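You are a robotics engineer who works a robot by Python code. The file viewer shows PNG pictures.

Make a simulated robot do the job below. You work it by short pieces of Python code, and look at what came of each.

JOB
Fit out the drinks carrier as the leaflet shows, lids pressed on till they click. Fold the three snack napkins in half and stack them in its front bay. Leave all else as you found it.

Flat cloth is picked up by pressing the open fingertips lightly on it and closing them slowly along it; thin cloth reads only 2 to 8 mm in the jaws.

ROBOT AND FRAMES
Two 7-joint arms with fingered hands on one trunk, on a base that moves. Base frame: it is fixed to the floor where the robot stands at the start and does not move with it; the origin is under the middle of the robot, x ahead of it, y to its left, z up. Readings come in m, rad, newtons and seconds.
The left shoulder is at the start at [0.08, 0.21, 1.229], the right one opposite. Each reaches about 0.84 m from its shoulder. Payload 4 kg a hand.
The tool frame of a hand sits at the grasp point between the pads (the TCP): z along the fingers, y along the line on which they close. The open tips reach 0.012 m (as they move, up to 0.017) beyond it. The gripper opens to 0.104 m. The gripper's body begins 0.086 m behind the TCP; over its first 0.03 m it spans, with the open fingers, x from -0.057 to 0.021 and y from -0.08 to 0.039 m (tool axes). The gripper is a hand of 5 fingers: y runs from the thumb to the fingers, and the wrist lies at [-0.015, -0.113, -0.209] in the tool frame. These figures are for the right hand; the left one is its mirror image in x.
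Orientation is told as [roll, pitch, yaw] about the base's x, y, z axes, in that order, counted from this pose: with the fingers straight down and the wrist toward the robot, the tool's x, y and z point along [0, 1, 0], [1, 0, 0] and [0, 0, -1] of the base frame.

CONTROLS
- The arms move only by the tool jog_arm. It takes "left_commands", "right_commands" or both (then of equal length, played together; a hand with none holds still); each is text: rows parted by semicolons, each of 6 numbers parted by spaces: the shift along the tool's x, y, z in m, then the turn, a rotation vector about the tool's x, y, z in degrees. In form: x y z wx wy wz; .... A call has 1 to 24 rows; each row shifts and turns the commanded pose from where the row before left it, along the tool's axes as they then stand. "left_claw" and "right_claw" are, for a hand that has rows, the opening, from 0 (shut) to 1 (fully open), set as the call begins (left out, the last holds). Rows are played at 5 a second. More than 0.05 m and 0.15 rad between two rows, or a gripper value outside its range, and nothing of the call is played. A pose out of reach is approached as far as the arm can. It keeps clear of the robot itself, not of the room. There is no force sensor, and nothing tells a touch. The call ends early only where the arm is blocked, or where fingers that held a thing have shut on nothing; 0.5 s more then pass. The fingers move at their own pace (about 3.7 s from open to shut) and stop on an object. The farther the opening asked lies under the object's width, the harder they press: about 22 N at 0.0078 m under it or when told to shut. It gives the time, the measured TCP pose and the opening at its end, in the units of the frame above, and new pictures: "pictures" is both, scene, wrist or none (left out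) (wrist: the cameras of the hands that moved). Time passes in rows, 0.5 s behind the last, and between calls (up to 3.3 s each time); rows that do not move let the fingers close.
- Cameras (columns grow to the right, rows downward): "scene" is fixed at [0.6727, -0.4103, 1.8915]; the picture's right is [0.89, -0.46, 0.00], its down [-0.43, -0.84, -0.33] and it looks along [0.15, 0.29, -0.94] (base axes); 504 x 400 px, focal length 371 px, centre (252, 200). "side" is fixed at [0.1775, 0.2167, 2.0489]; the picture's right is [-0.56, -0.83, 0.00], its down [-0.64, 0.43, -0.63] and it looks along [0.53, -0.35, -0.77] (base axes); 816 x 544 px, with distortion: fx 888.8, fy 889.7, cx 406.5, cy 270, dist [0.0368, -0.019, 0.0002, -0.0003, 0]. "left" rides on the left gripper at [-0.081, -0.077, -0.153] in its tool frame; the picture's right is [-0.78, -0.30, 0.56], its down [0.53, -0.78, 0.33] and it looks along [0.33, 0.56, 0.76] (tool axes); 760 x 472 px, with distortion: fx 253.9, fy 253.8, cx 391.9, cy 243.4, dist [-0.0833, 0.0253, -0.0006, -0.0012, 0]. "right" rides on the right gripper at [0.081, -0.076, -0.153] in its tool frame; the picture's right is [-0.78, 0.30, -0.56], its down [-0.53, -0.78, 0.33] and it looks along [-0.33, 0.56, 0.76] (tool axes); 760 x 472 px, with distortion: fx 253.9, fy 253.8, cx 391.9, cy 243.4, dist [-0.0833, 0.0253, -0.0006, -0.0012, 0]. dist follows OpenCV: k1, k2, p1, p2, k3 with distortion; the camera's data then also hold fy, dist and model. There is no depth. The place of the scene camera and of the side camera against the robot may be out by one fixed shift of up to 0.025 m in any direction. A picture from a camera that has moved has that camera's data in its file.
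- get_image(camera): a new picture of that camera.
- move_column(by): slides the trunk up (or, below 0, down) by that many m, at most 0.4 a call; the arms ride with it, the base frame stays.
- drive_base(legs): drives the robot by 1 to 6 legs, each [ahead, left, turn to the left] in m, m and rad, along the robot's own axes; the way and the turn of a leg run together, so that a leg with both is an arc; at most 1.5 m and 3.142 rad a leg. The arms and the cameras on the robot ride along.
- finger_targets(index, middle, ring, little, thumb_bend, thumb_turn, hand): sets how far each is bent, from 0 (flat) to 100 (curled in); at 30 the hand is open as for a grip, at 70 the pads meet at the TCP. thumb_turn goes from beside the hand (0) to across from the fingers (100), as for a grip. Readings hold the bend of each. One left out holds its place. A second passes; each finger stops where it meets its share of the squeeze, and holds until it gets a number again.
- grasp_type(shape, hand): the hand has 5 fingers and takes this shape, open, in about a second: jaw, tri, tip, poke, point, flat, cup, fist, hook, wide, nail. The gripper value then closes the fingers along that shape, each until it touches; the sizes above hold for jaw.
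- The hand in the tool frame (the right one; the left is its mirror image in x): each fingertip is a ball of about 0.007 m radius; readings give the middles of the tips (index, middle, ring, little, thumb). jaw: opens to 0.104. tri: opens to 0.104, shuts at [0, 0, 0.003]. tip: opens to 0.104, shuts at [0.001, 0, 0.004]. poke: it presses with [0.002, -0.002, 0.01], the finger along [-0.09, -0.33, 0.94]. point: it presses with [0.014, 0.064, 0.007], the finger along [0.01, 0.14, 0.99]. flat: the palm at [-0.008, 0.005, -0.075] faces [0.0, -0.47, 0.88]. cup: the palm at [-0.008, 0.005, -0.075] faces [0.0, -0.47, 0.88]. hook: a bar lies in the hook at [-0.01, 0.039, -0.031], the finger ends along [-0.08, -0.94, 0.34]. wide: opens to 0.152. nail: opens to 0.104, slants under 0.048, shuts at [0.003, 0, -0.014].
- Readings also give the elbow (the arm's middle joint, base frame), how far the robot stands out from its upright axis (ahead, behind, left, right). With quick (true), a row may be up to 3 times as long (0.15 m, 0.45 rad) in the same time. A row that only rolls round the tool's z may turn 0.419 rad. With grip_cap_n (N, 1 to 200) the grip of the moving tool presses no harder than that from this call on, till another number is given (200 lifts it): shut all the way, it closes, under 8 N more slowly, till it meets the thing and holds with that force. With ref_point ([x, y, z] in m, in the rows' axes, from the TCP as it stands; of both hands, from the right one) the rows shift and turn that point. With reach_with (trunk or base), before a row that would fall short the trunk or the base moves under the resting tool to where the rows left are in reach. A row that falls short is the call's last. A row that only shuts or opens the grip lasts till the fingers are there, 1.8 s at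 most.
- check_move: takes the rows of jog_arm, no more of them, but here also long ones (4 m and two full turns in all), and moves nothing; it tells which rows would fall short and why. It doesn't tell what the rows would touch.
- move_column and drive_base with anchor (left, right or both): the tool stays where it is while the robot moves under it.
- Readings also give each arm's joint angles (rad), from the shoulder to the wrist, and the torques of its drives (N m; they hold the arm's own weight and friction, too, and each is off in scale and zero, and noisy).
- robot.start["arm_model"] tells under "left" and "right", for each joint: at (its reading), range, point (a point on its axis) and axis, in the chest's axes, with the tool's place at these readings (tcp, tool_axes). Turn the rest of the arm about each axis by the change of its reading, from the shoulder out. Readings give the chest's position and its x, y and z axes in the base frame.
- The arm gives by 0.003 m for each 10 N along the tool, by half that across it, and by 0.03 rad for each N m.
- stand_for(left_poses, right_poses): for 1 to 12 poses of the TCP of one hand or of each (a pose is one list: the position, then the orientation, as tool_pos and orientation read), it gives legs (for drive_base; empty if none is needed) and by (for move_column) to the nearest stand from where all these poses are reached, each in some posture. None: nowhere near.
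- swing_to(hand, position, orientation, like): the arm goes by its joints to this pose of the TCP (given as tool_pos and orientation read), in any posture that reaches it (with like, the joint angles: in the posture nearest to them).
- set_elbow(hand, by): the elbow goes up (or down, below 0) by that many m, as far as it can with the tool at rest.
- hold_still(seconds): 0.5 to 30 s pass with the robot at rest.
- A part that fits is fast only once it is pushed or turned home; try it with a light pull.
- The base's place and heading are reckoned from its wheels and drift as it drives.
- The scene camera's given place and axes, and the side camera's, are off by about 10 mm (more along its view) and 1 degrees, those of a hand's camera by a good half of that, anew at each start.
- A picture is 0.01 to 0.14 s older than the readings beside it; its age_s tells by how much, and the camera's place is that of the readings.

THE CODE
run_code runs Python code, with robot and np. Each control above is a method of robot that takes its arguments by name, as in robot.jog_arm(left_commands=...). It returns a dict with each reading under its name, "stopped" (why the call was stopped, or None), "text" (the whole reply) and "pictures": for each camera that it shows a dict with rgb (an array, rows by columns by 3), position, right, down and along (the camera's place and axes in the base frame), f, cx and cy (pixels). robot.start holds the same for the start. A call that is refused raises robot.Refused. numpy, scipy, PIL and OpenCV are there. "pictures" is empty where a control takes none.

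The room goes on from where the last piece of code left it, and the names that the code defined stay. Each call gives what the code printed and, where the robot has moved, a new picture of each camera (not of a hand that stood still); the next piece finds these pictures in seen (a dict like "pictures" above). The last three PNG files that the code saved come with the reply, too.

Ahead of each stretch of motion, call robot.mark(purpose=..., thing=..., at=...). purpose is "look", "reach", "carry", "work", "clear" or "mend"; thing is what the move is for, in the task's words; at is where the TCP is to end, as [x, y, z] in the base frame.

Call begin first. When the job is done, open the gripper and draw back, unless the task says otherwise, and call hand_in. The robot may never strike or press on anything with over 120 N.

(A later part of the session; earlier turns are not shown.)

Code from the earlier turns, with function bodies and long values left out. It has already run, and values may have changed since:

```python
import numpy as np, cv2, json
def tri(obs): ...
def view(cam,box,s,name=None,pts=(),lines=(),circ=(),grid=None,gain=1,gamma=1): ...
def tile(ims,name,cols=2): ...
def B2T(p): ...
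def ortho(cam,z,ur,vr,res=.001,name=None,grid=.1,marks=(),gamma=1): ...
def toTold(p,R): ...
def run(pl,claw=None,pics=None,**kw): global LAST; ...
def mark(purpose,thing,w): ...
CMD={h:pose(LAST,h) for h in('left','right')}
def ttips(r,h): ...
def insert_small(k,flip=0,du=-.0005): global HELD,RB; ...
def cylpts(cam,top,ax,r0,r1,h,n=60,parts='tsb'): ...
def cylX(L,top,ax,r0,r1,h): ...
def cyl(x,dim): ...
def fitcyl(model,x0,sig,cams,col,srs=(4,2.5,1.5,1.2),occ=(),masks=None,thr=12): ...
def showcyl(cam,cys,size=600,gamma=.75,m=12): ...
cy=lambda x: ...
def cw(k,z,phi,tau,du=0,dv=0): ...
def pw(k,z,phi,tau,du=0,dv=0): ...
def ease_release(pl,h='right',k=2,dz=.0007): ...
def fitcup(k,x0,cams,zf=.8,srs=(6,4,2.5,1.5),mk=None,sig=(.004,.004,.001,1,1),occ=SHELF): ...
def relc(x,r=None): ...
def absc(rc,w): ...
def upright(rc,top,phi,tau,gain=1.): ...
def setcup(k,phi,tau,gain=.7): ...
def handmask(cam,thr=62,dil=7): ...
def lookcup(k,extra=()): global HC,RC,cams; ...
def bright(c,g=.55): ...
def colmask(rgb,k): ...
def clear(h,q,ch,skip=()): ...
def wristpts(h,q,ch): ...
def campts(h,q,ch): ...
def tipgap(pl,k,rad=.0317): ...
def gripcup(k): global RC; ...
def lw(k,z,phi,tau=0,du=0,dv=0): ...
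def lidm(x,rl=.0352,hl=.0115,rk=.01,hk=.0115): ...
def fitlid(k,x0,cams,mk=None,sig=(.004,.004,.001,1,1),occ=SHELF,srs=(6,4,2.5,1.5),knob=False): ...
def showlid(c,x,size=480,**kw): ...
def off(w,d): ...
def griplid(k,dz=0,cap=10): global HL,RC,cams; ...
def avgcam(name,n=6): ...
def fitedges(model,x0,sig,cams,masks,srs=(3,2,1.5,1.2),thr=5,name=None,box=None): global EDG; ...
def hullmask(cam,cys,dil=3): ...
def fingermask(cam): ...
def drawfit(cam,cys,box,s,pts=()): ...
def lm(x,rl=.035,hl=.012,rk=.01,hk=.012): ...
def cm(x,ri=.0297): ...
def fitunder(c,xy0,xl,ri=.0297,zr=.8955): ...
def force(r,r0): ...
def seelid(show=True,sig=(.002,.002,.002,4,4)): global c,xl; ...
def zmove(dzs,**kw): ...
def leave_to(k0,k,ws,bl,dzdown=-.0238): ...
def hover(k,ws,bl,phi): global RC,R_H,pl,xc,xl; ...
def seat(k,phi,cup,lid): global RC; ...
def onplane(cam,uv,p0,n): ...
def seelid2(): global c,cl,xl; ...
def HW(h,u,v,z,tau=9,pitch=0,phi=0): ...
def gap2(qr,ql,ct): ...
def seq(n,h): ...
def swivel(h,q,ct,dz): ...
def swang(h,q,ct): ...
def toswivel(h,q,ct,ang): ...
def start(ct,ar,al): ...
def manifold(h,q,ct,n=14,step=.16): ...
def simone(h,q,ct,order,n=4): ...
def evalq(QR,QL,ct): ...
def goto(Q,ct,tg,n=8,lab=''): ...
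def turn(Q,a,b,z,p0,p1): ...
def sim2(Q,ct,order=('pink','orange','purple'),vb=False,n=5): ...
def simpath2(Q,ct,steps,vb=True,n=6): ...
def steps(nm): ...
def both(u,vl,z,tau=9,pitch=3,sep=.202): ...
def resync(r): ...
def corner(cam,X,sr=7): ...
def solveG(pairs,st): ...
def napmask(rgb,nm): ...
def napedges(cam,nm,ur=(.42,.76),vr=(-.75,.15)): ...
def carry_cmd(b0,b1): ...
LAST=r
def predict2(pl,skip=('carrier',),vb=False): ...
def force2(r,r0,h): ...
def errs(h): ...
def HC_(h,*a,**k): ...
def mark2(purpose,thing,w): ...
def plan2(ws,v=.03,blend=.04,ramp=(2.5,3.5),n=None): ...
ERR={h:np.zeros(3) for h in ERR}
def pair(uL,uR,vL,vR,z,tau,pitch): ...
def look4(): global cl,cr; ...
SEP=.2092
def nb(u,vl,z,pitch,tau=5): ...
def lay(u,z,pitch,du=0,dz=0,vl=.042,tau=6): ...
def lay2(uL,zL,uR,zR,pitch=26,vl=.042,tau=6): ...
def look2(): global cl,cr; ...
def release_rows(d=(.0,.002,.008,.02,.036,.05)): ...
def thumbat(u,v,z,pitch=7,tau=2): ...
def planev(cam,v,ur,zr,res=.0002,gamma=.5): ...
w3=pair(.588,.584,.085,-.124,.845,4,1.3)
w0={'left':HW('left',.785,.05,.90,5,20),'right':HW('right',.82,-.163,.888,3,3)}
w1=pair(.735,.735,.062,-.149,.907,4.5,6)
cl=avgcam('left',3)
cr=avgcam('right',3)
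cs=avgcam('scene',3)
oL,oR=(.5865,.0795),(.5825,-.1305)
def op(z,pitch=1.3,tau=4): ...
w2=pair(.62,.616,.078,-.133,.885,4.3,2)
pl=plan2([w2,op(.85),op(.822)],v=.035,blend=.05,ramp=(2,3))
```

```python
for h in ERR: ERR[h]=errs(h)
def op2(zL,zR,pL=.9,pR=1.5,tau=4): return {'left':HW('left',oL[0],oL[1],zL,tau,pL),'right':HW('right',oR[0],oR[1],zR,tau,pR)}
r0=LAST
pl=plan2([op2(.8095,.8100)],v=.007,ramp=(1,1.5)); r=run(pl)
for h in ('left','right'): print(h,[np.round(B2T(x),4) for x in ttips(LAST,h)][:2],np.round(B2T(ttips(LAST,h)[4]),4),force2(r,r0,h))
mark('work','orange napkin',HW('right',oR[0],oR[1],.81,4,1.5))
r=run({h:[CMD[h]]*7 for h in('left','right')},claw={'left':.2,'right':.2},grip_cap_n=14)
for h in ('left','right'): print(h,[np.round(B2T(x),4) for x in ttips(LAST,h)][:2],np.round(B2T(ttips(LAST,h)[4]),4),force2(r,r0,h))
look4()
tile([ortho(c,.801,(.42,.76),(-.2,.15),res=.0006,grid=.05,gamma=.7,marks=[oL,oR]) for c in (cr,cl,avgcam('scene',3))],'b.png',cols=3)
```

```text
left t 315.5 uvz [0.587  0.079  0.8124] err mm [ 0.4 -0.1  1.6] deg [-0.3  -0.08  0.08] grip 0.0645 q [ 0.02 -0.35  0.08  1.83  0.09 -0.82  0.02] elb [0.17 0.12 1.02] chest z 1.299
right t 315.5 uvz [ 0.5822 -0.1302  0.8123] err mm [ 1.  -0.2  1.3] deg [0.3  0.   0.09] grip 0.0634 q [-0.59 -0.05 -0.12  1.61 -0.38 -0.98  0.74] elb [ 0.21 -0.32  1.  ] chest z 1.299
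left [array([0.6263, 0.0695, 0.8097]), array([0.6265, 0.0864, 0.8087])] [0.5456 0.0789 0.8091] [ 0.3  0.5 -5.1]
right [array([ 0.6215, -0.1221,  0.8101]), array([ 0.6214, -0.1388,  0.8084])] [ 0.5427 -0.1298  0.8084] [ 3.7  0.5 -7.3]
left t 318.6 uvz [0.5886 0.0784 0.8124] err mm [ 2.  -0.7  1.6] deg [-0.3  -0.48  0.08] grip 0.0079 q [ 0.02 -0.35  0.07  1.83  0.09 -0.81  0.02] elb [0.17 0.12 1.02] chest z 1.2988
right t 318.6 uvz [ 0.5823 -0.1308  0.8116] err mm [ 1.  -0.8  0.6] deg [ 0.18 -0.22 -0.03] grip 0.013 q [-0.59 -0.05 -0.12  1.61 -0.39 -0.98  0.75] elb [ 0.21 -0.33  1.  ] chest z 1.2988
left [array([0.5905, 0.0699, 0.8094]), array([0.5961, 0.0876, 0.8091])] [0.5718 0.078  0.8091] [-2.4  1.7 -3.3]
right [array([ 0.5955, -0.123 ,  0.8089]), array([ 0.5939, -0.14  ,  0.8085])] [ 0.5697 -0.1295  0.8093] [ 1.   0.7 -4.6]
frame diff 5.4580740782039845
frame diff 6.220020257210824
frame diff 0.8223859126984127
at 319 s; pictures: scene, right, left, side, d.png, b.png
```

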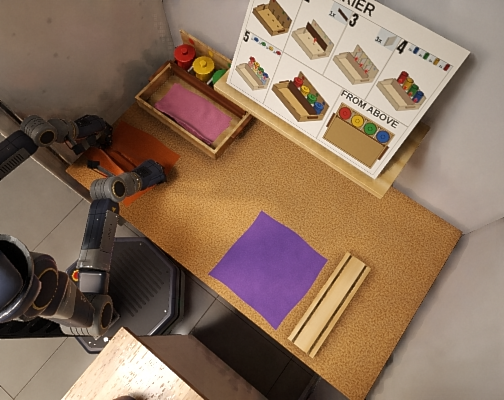

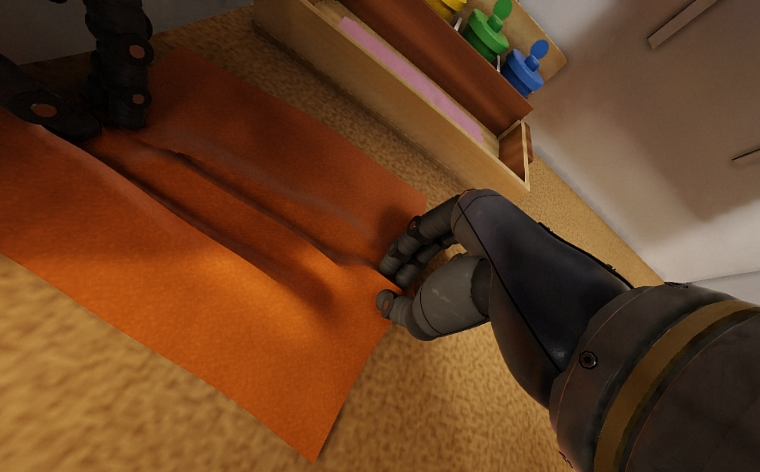

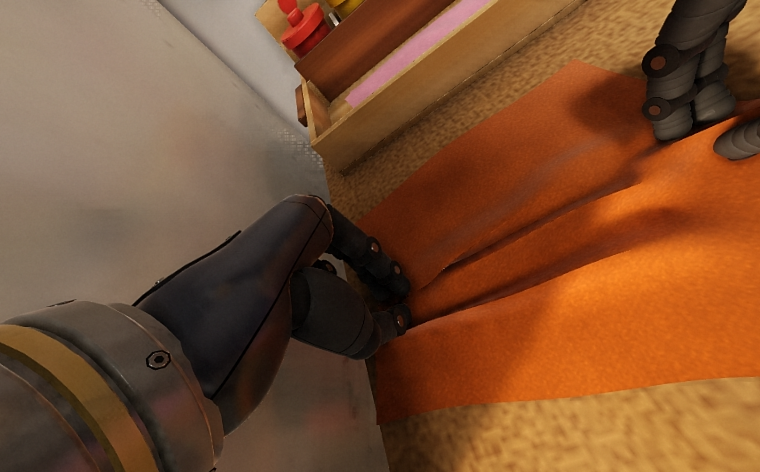

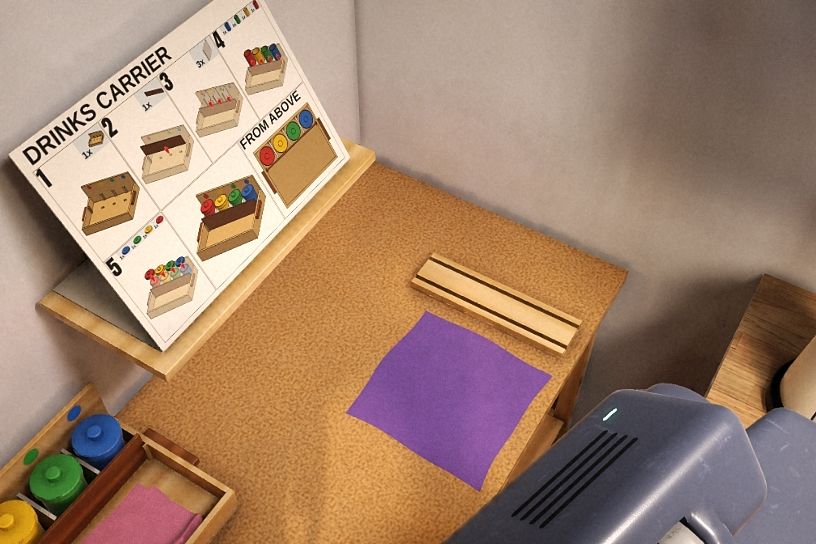

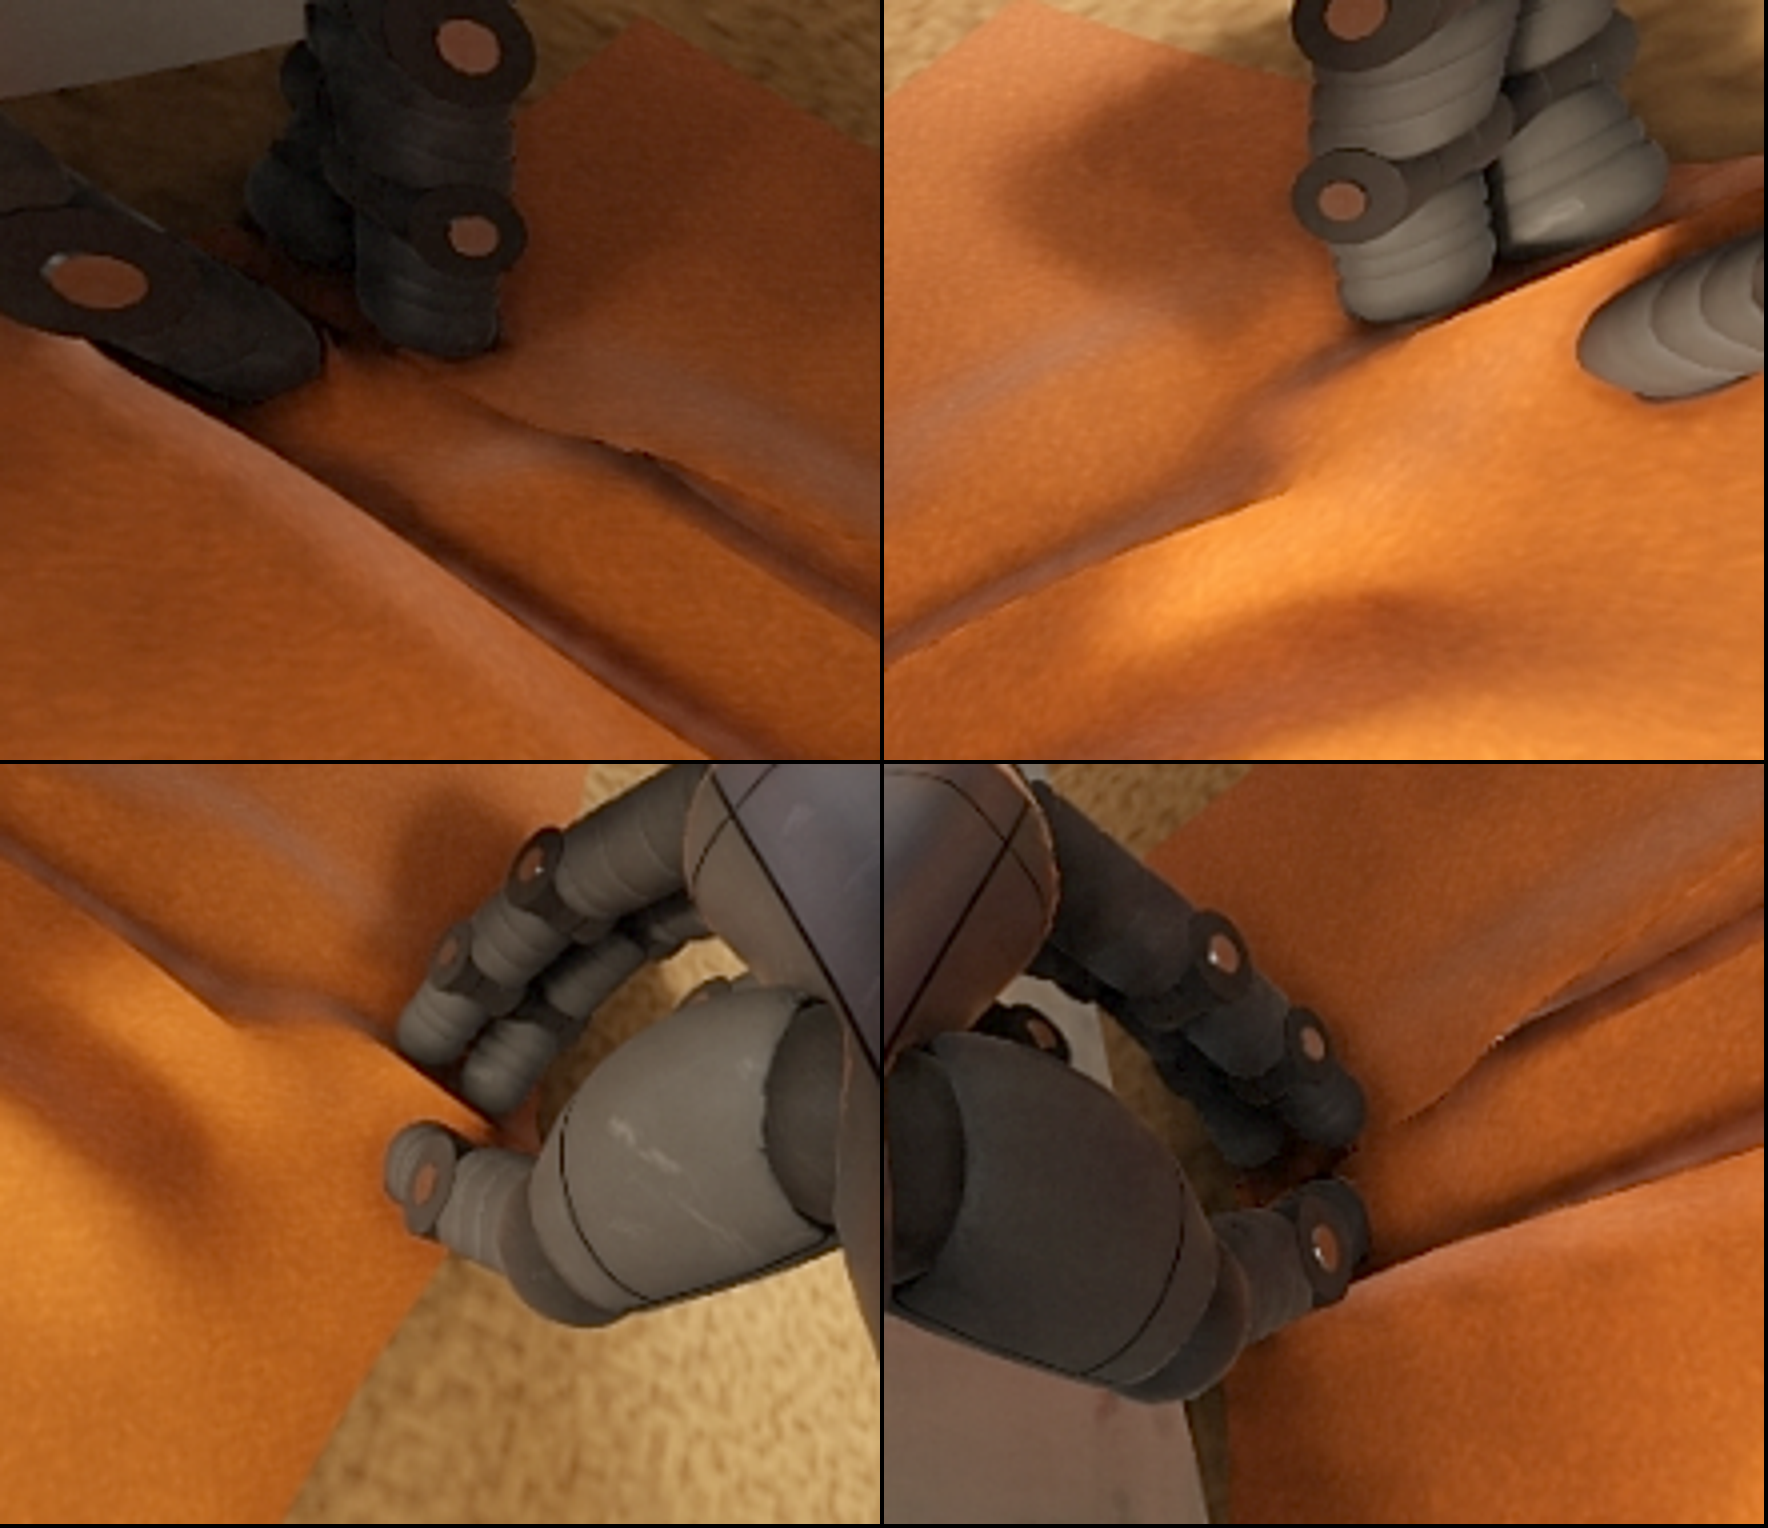

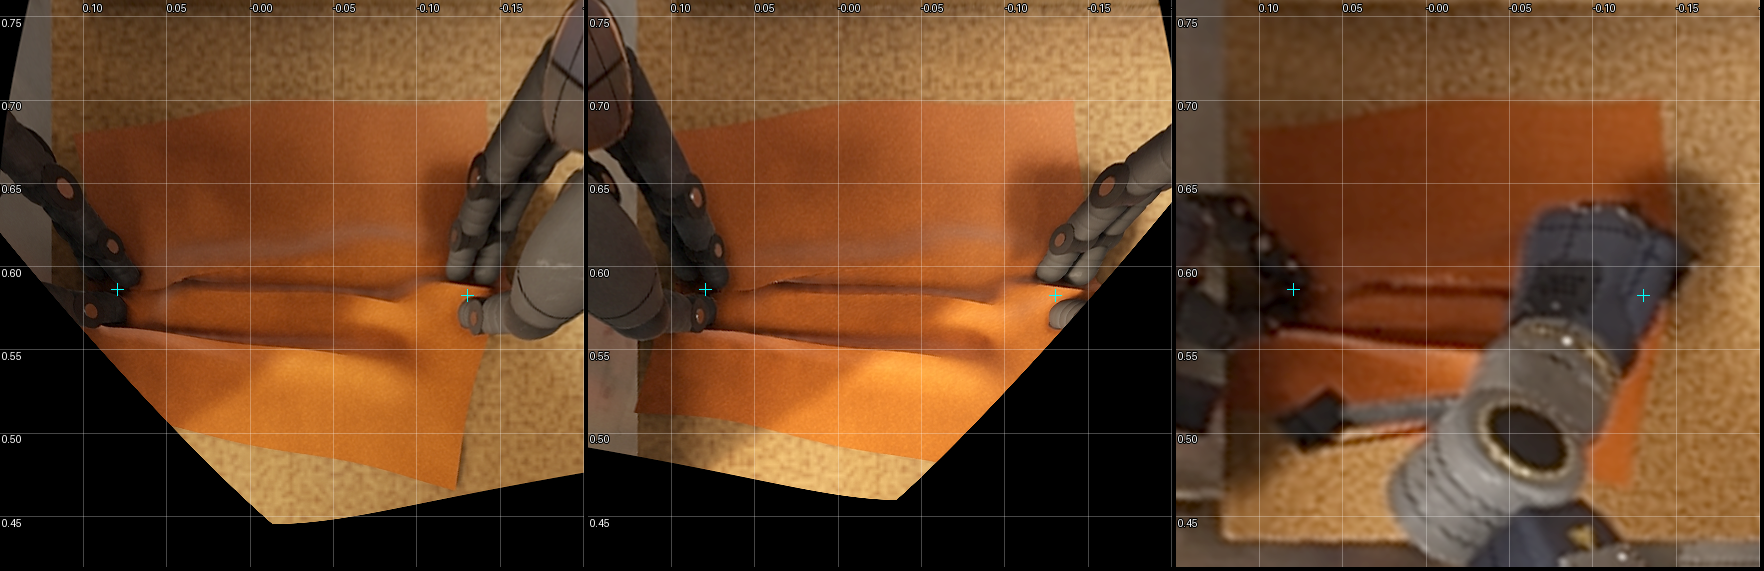

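```python
cr,cl=avgcam('right',10),avgcam('left',10)
tile([view(cr,(30,70,190,190),6,gain=2.2,gamma=.7),view(cl,(340,240,500,360),6,gain=2.2,gamma=.7),view(cl,(600,70,760,190),6,gain=1.,gamma=.8),view(cr,(290,230,450,350),6,gain=1,gamma=.8)],'a.png',cols=2)
print(LAST['left_bend'],LAST['right_bend'])
```

```text
frame diff 4.2485197368421055
frame diff 2.5086037392209337
[71.0, 70.0, 96.0, 97.0, 62.0, 100.0] [66.0, 67.0, 96.0, 97.0, 65.0, 100.0]
at 319 s; pictures: a.png
```

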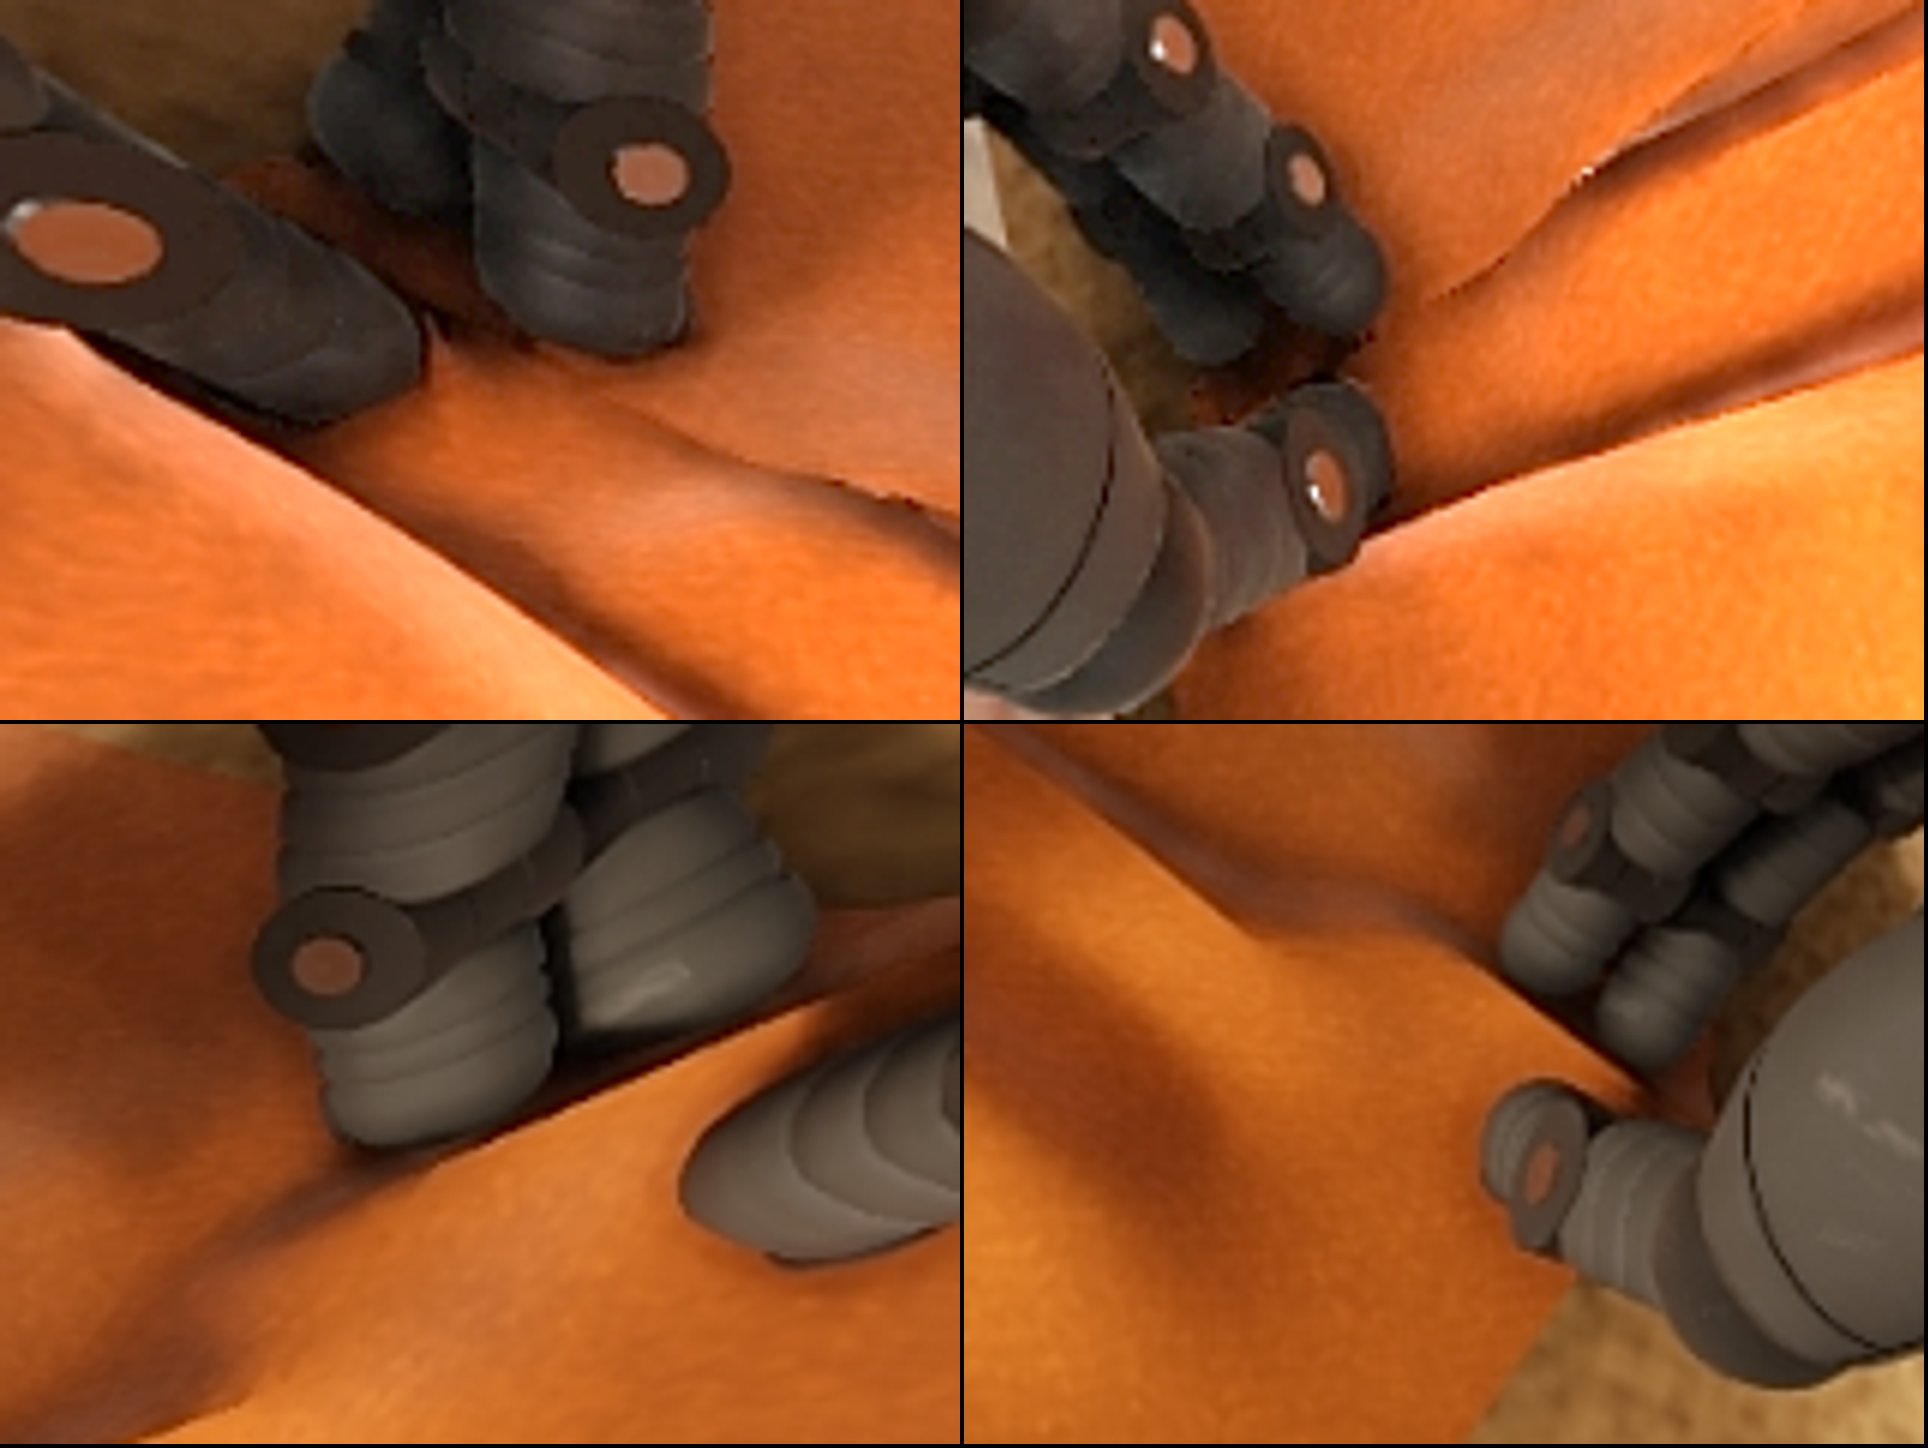

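```python
def T(a,b):
    x=tri([(cr,a),(cl,b)]); 
    return x
for nm,a,b in [('kink R',(338.5,265),(640,182.5)),('kink L',(177,153),(442,270.5)),('far R corner',(426,204),(575.5,60))]:
    x=T(a,b); print(nm, x if not isinstance(x,np.ndarray) else np.round(B2T(x),4), np.round(B2T(x[0]),4) if isinstance(x,tuple) else '')
tile([planev(cr,-.13,(.5,.68),(.79,.85),gamma=.8),planev(cl,-.13,(.5,.68),(.79,.85),gamma=.8),planev(cr,.08,(.5,.68),(.79,.85),gamma=.5),planev(cl,.08,(.5,.68),(.79,.85),gamma=.5)],'a.png',cols=2)
```

```text
kink R (array([0.55580987, 0.16284141, 0.81282175]), array([-0.2,  0.3, -0.1, -0.3])) [ 0.5728 -0.0858  0.8128]
kink L (array([0.5178005 , 0.28158186, 0.80626819]), array([-0.3,  0.4, -0.2, -0.5])) [0.5882 0.0379 0.8063]
far R corner (array([0.70470015, 0.16216344, 0.78986649]), array([ 2.4, -2.5,  1.3,  2.3])) [ 0.7076 -0.149   0.7899]
at 319 s; pictures: a.png
```

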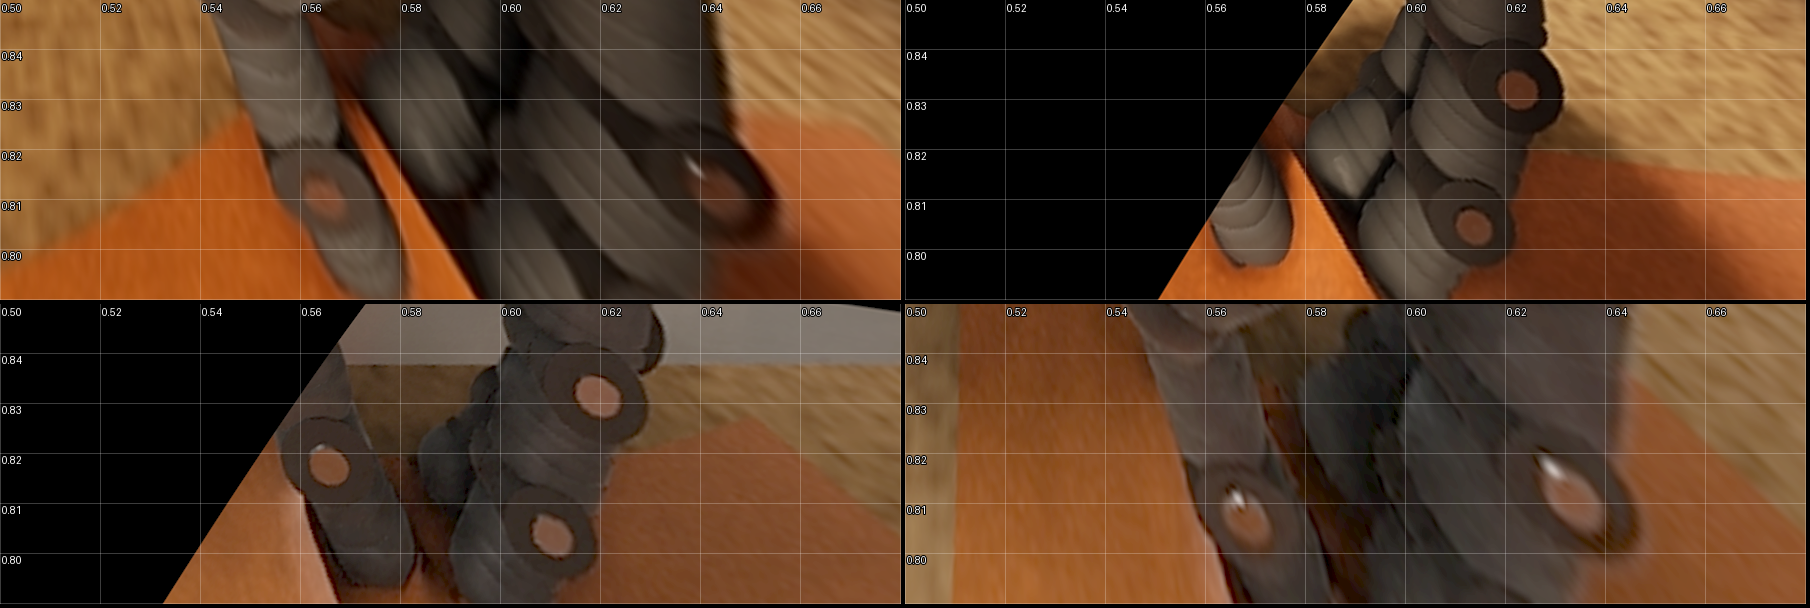

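```python
pl=plan2([op2(.8108,.8110)],n=4); r=run(pl,claw={'left':0,'right':0},grip_cap_n=14)
print(LAST['left_bend'],LAST['right_bend'])
if not r['stopped']:
    pl=plan2([op2(.845,.845)],v=.01,ramp=(2.5,1.5)); r=run(pl)
    print(LAST['left_bend'],LAST['right_bend'])
look4()
tile([ortho(c,.801,(.42,.76),(-.2,.15),res=.0006,grid=.05,gamma=.7,marks=[oL,oR]) for c in (cr,cl,avgcam('scene',3))],'b.png',cols=3)
```

```text
left t 320.1 uvz [0.587  0.078  0.8124] err mm [ 0.4 -1.1  0.3] deg [-0.41 -0.19  0.08] grip 0.0 q [ 0.02 -0.35  0.07  1.83  0.09 -0.82  0.02] elb [0.17 0.12 1.02] chest z 1.2988
right t 320.1 uvz [ 0.582  -0.1305  0.8114] err mm [ 0.7 -0.5 -0.6] deg [ 0.18 -0.22 -0.03] grip 0.0062 q [-0.59 -0.05 -0.12  1.61 -0.39 -0.98  0.75] elb [ 0.21 -0.33  1.  ] chest z 1.2988
[71.0, 73.0, 100.0, 100.0, 66.0, 100.0] [70.0, 70.0, 100.0, 100.0, 68.0, 100.0]
left t 321.7 uvz [0.5864 0.0795 0.8449] err mm [-0.1  0.4 -1.4] deg [-0.3  -0.19  0.08] grip 0.0 q [ 0.02 -0.35  0.08  1.94  0.09 -0.93  0.02] elb [0.17 0.12 1.02] chest z 1.2988
right t 321.7 uvz [ 0.5818 -0.1305  0.8451] err mm [ 0.5 -0.5 -0.9] deg [ 0.18 -0.11 -0.03] grip 0.0046 q [-0.59 -0.04 -0.12  1.71 -0.36 -1.08  0.7 ] elb [ 0.22 -0.32  1.  ] chest z 1.2988
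[72.0, 72.0, 100.0, 100.0, 67.0, 100.0] [70.0, 70.0, 100.0, 100.0, 68.0, 100.0]
frame diff 6.772840469818615
frame diff 8.058017395182873
frame diff 0.8209060846560846
at 322 s; pictures: scene, right, left, side, d.png, b.png
```

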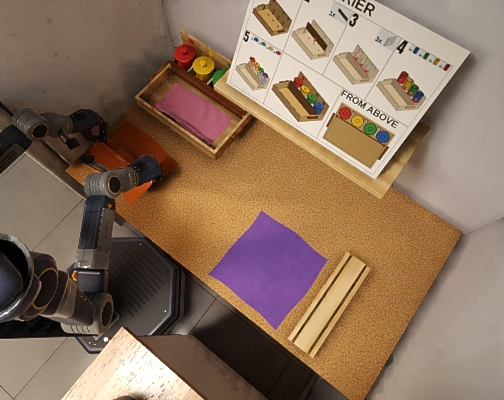

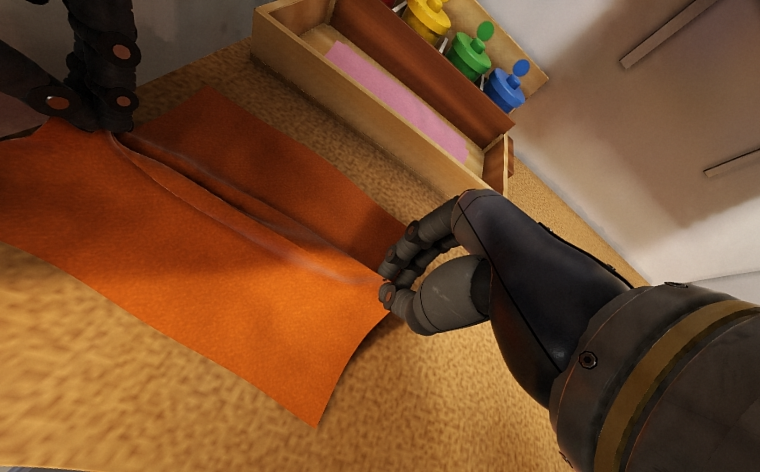

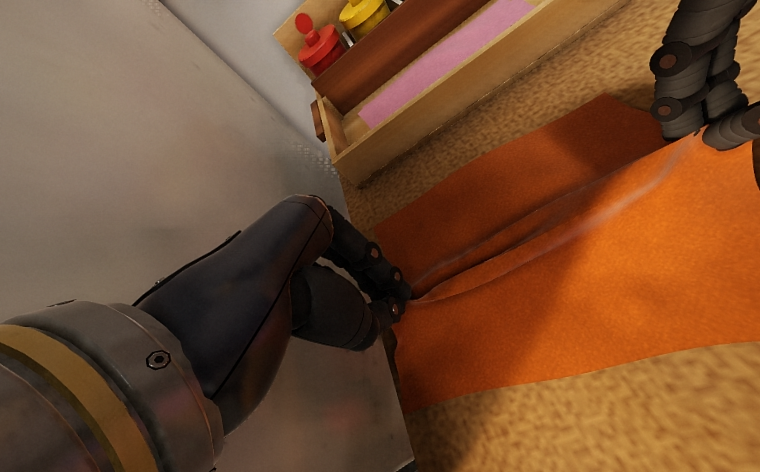

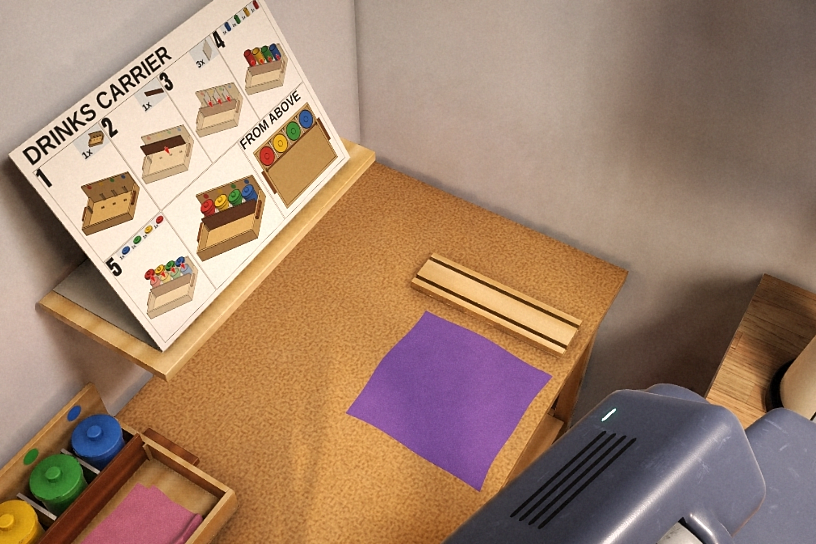

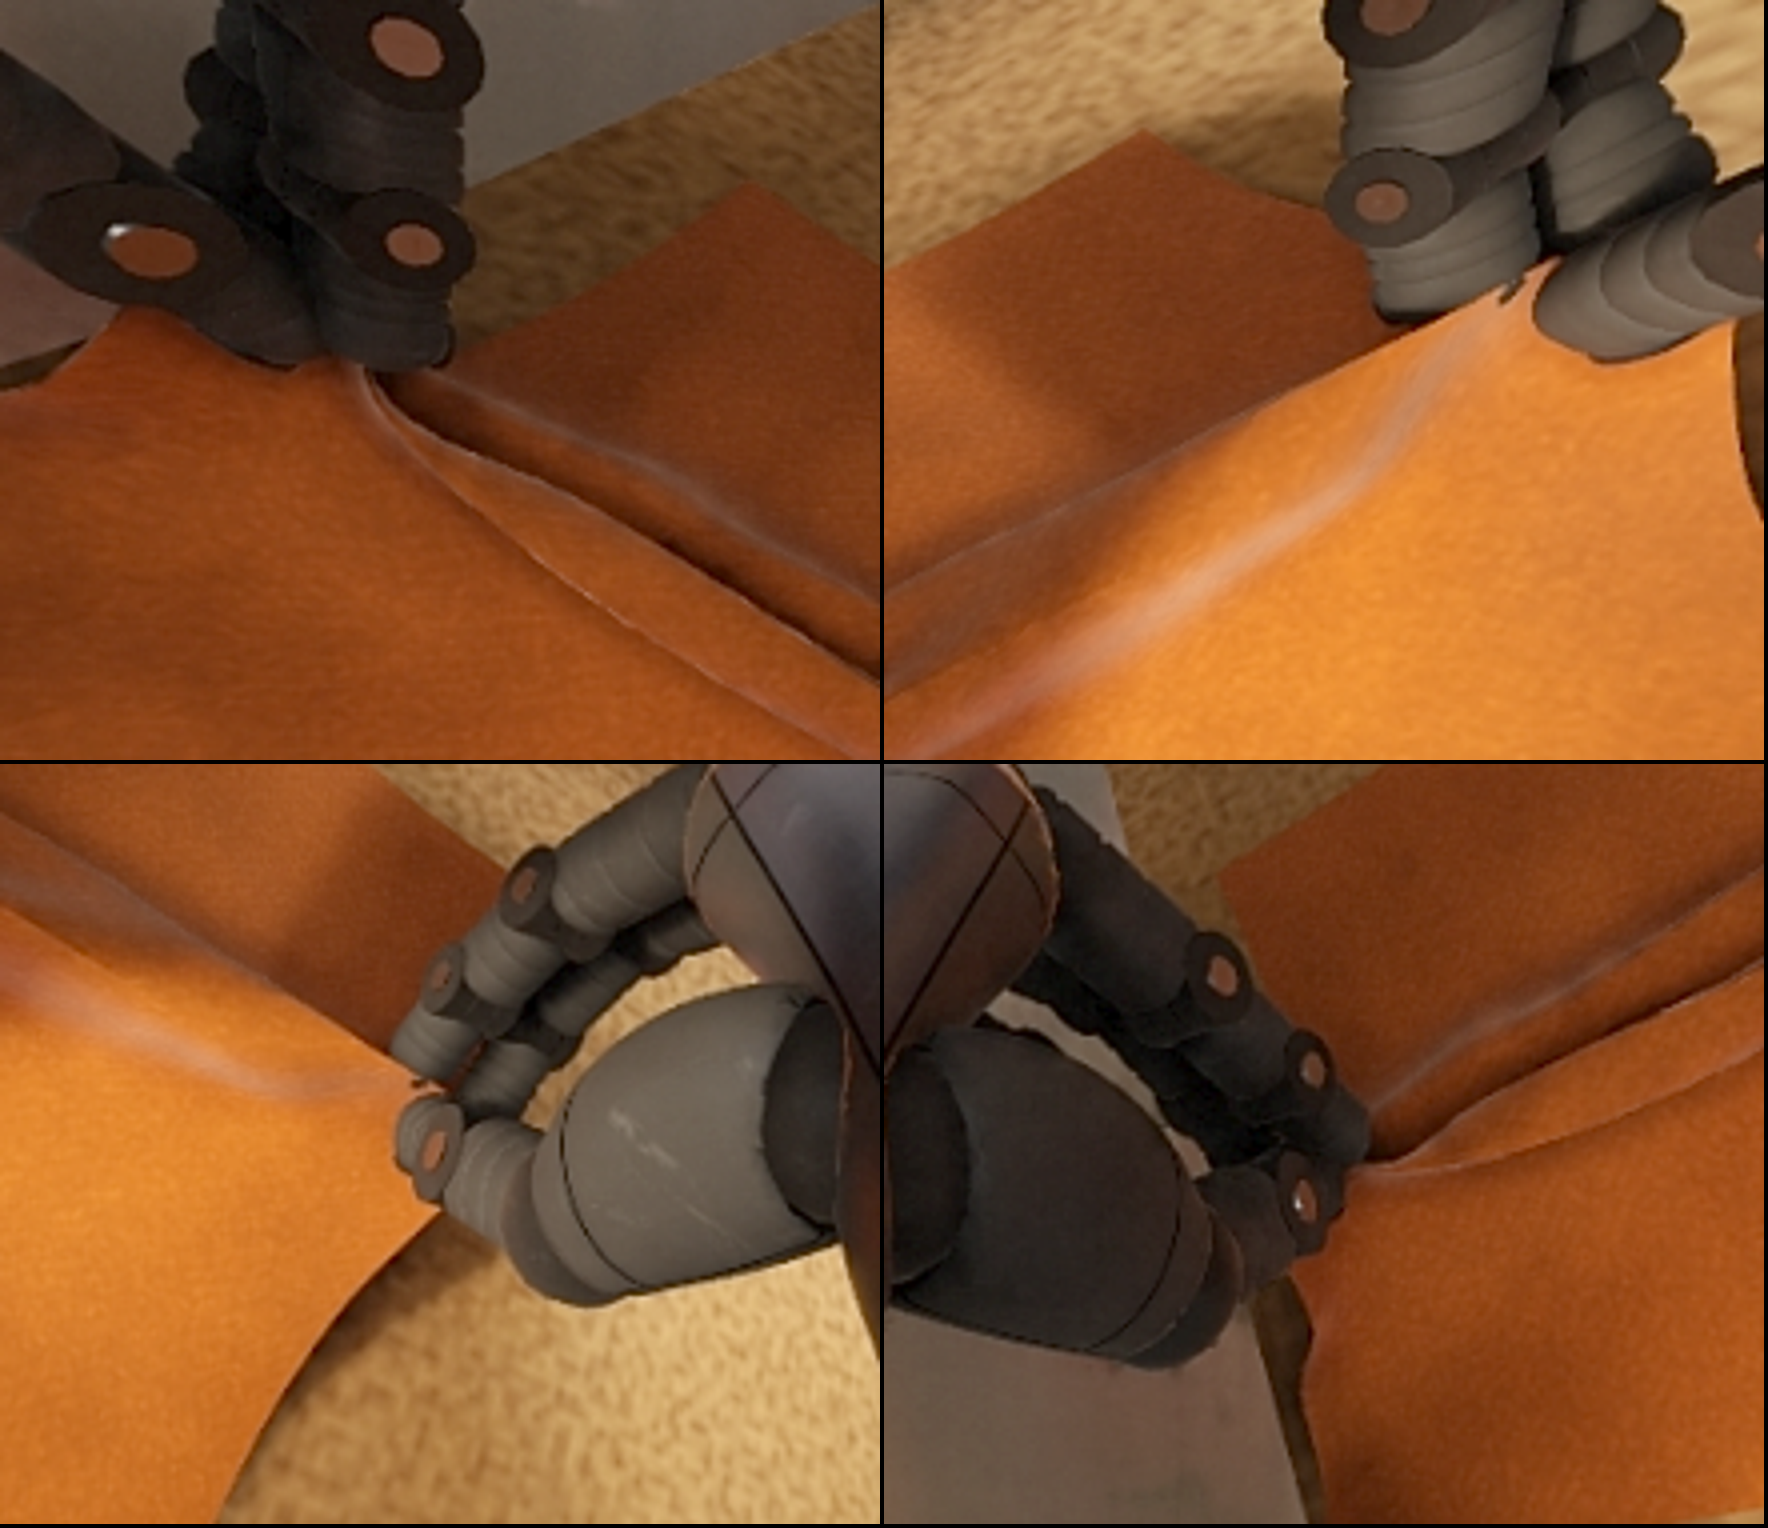

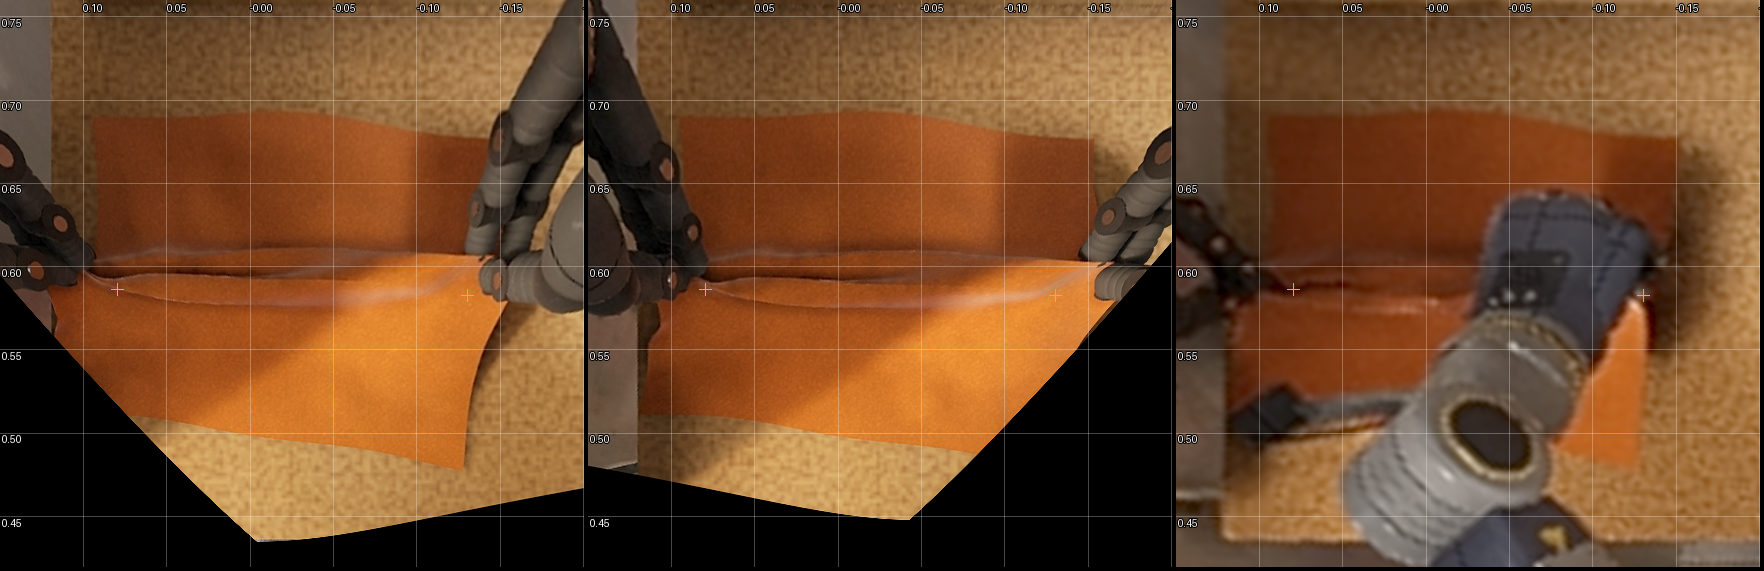

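```python
def Lw(u,z,pitch=.9,v=oL[1],tau=4):
    p,R=HW('left',u,v,z,tau,pitch); return p+ERR['left'],R
mark('mend','orange napkin',Lw(.586,.82))
pl={'left':[toTold(*Lw(.586,z)) for z in (.845,.843,.838,.831,.825,.821)]}
r=run(pl,claw={'left':.28},grip_cap_n=14)
print([np.round(B2T(x),4) for x in ttips(LAST,'left')], LAST['right_grip_width'])
def looko():
    global cr,cl,cs
    cr,cl,cs=avgcam('right',6),avgcam('left',6),avgcam('scene',2)
    tile([view(cr,(0,50,240,230),4,gain=1.8,gamma=.7),view(cl,(340,200,580,380),4,gain=1.8,gamma=.7)],'d.png',cols=2)
    tile([ortho(c,.801,(.42,.76),(-.2,.15),res=.0006,grid=.05,gamma=.7,marks=[oL,oR]) for c in (cr,cl,cs)],'b.png',cols=3)
looko()
```

```text
left t 324.1 uvz [0.5857 0.0791 0.8202] err mm [-0.4 -0.  -2.1] deg [-0.3  -0.13  0.08] grip 0.0297 q [ 0.02 -0.35  0.07  1.86  0.09 -0.84  0.02] elb [0.17 0.12 1.02] chest z 1.2988
[array([0.6075, 0.0698, 0.8174]), array([0.6077, 0.0877, 0.8164]), array([0.5778, 0.1088, 0.8737]), array([0.5762, 0.1192, 0.8784]), array([0.5624, 0.0796, 0.817 ])] 0.0046
frame diff 5.229491897115671
frame diff 9.19512990633363
frame diff 0.8200165343915344
at 324 s; pictures: scene, left, side, d.png, b.png
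```

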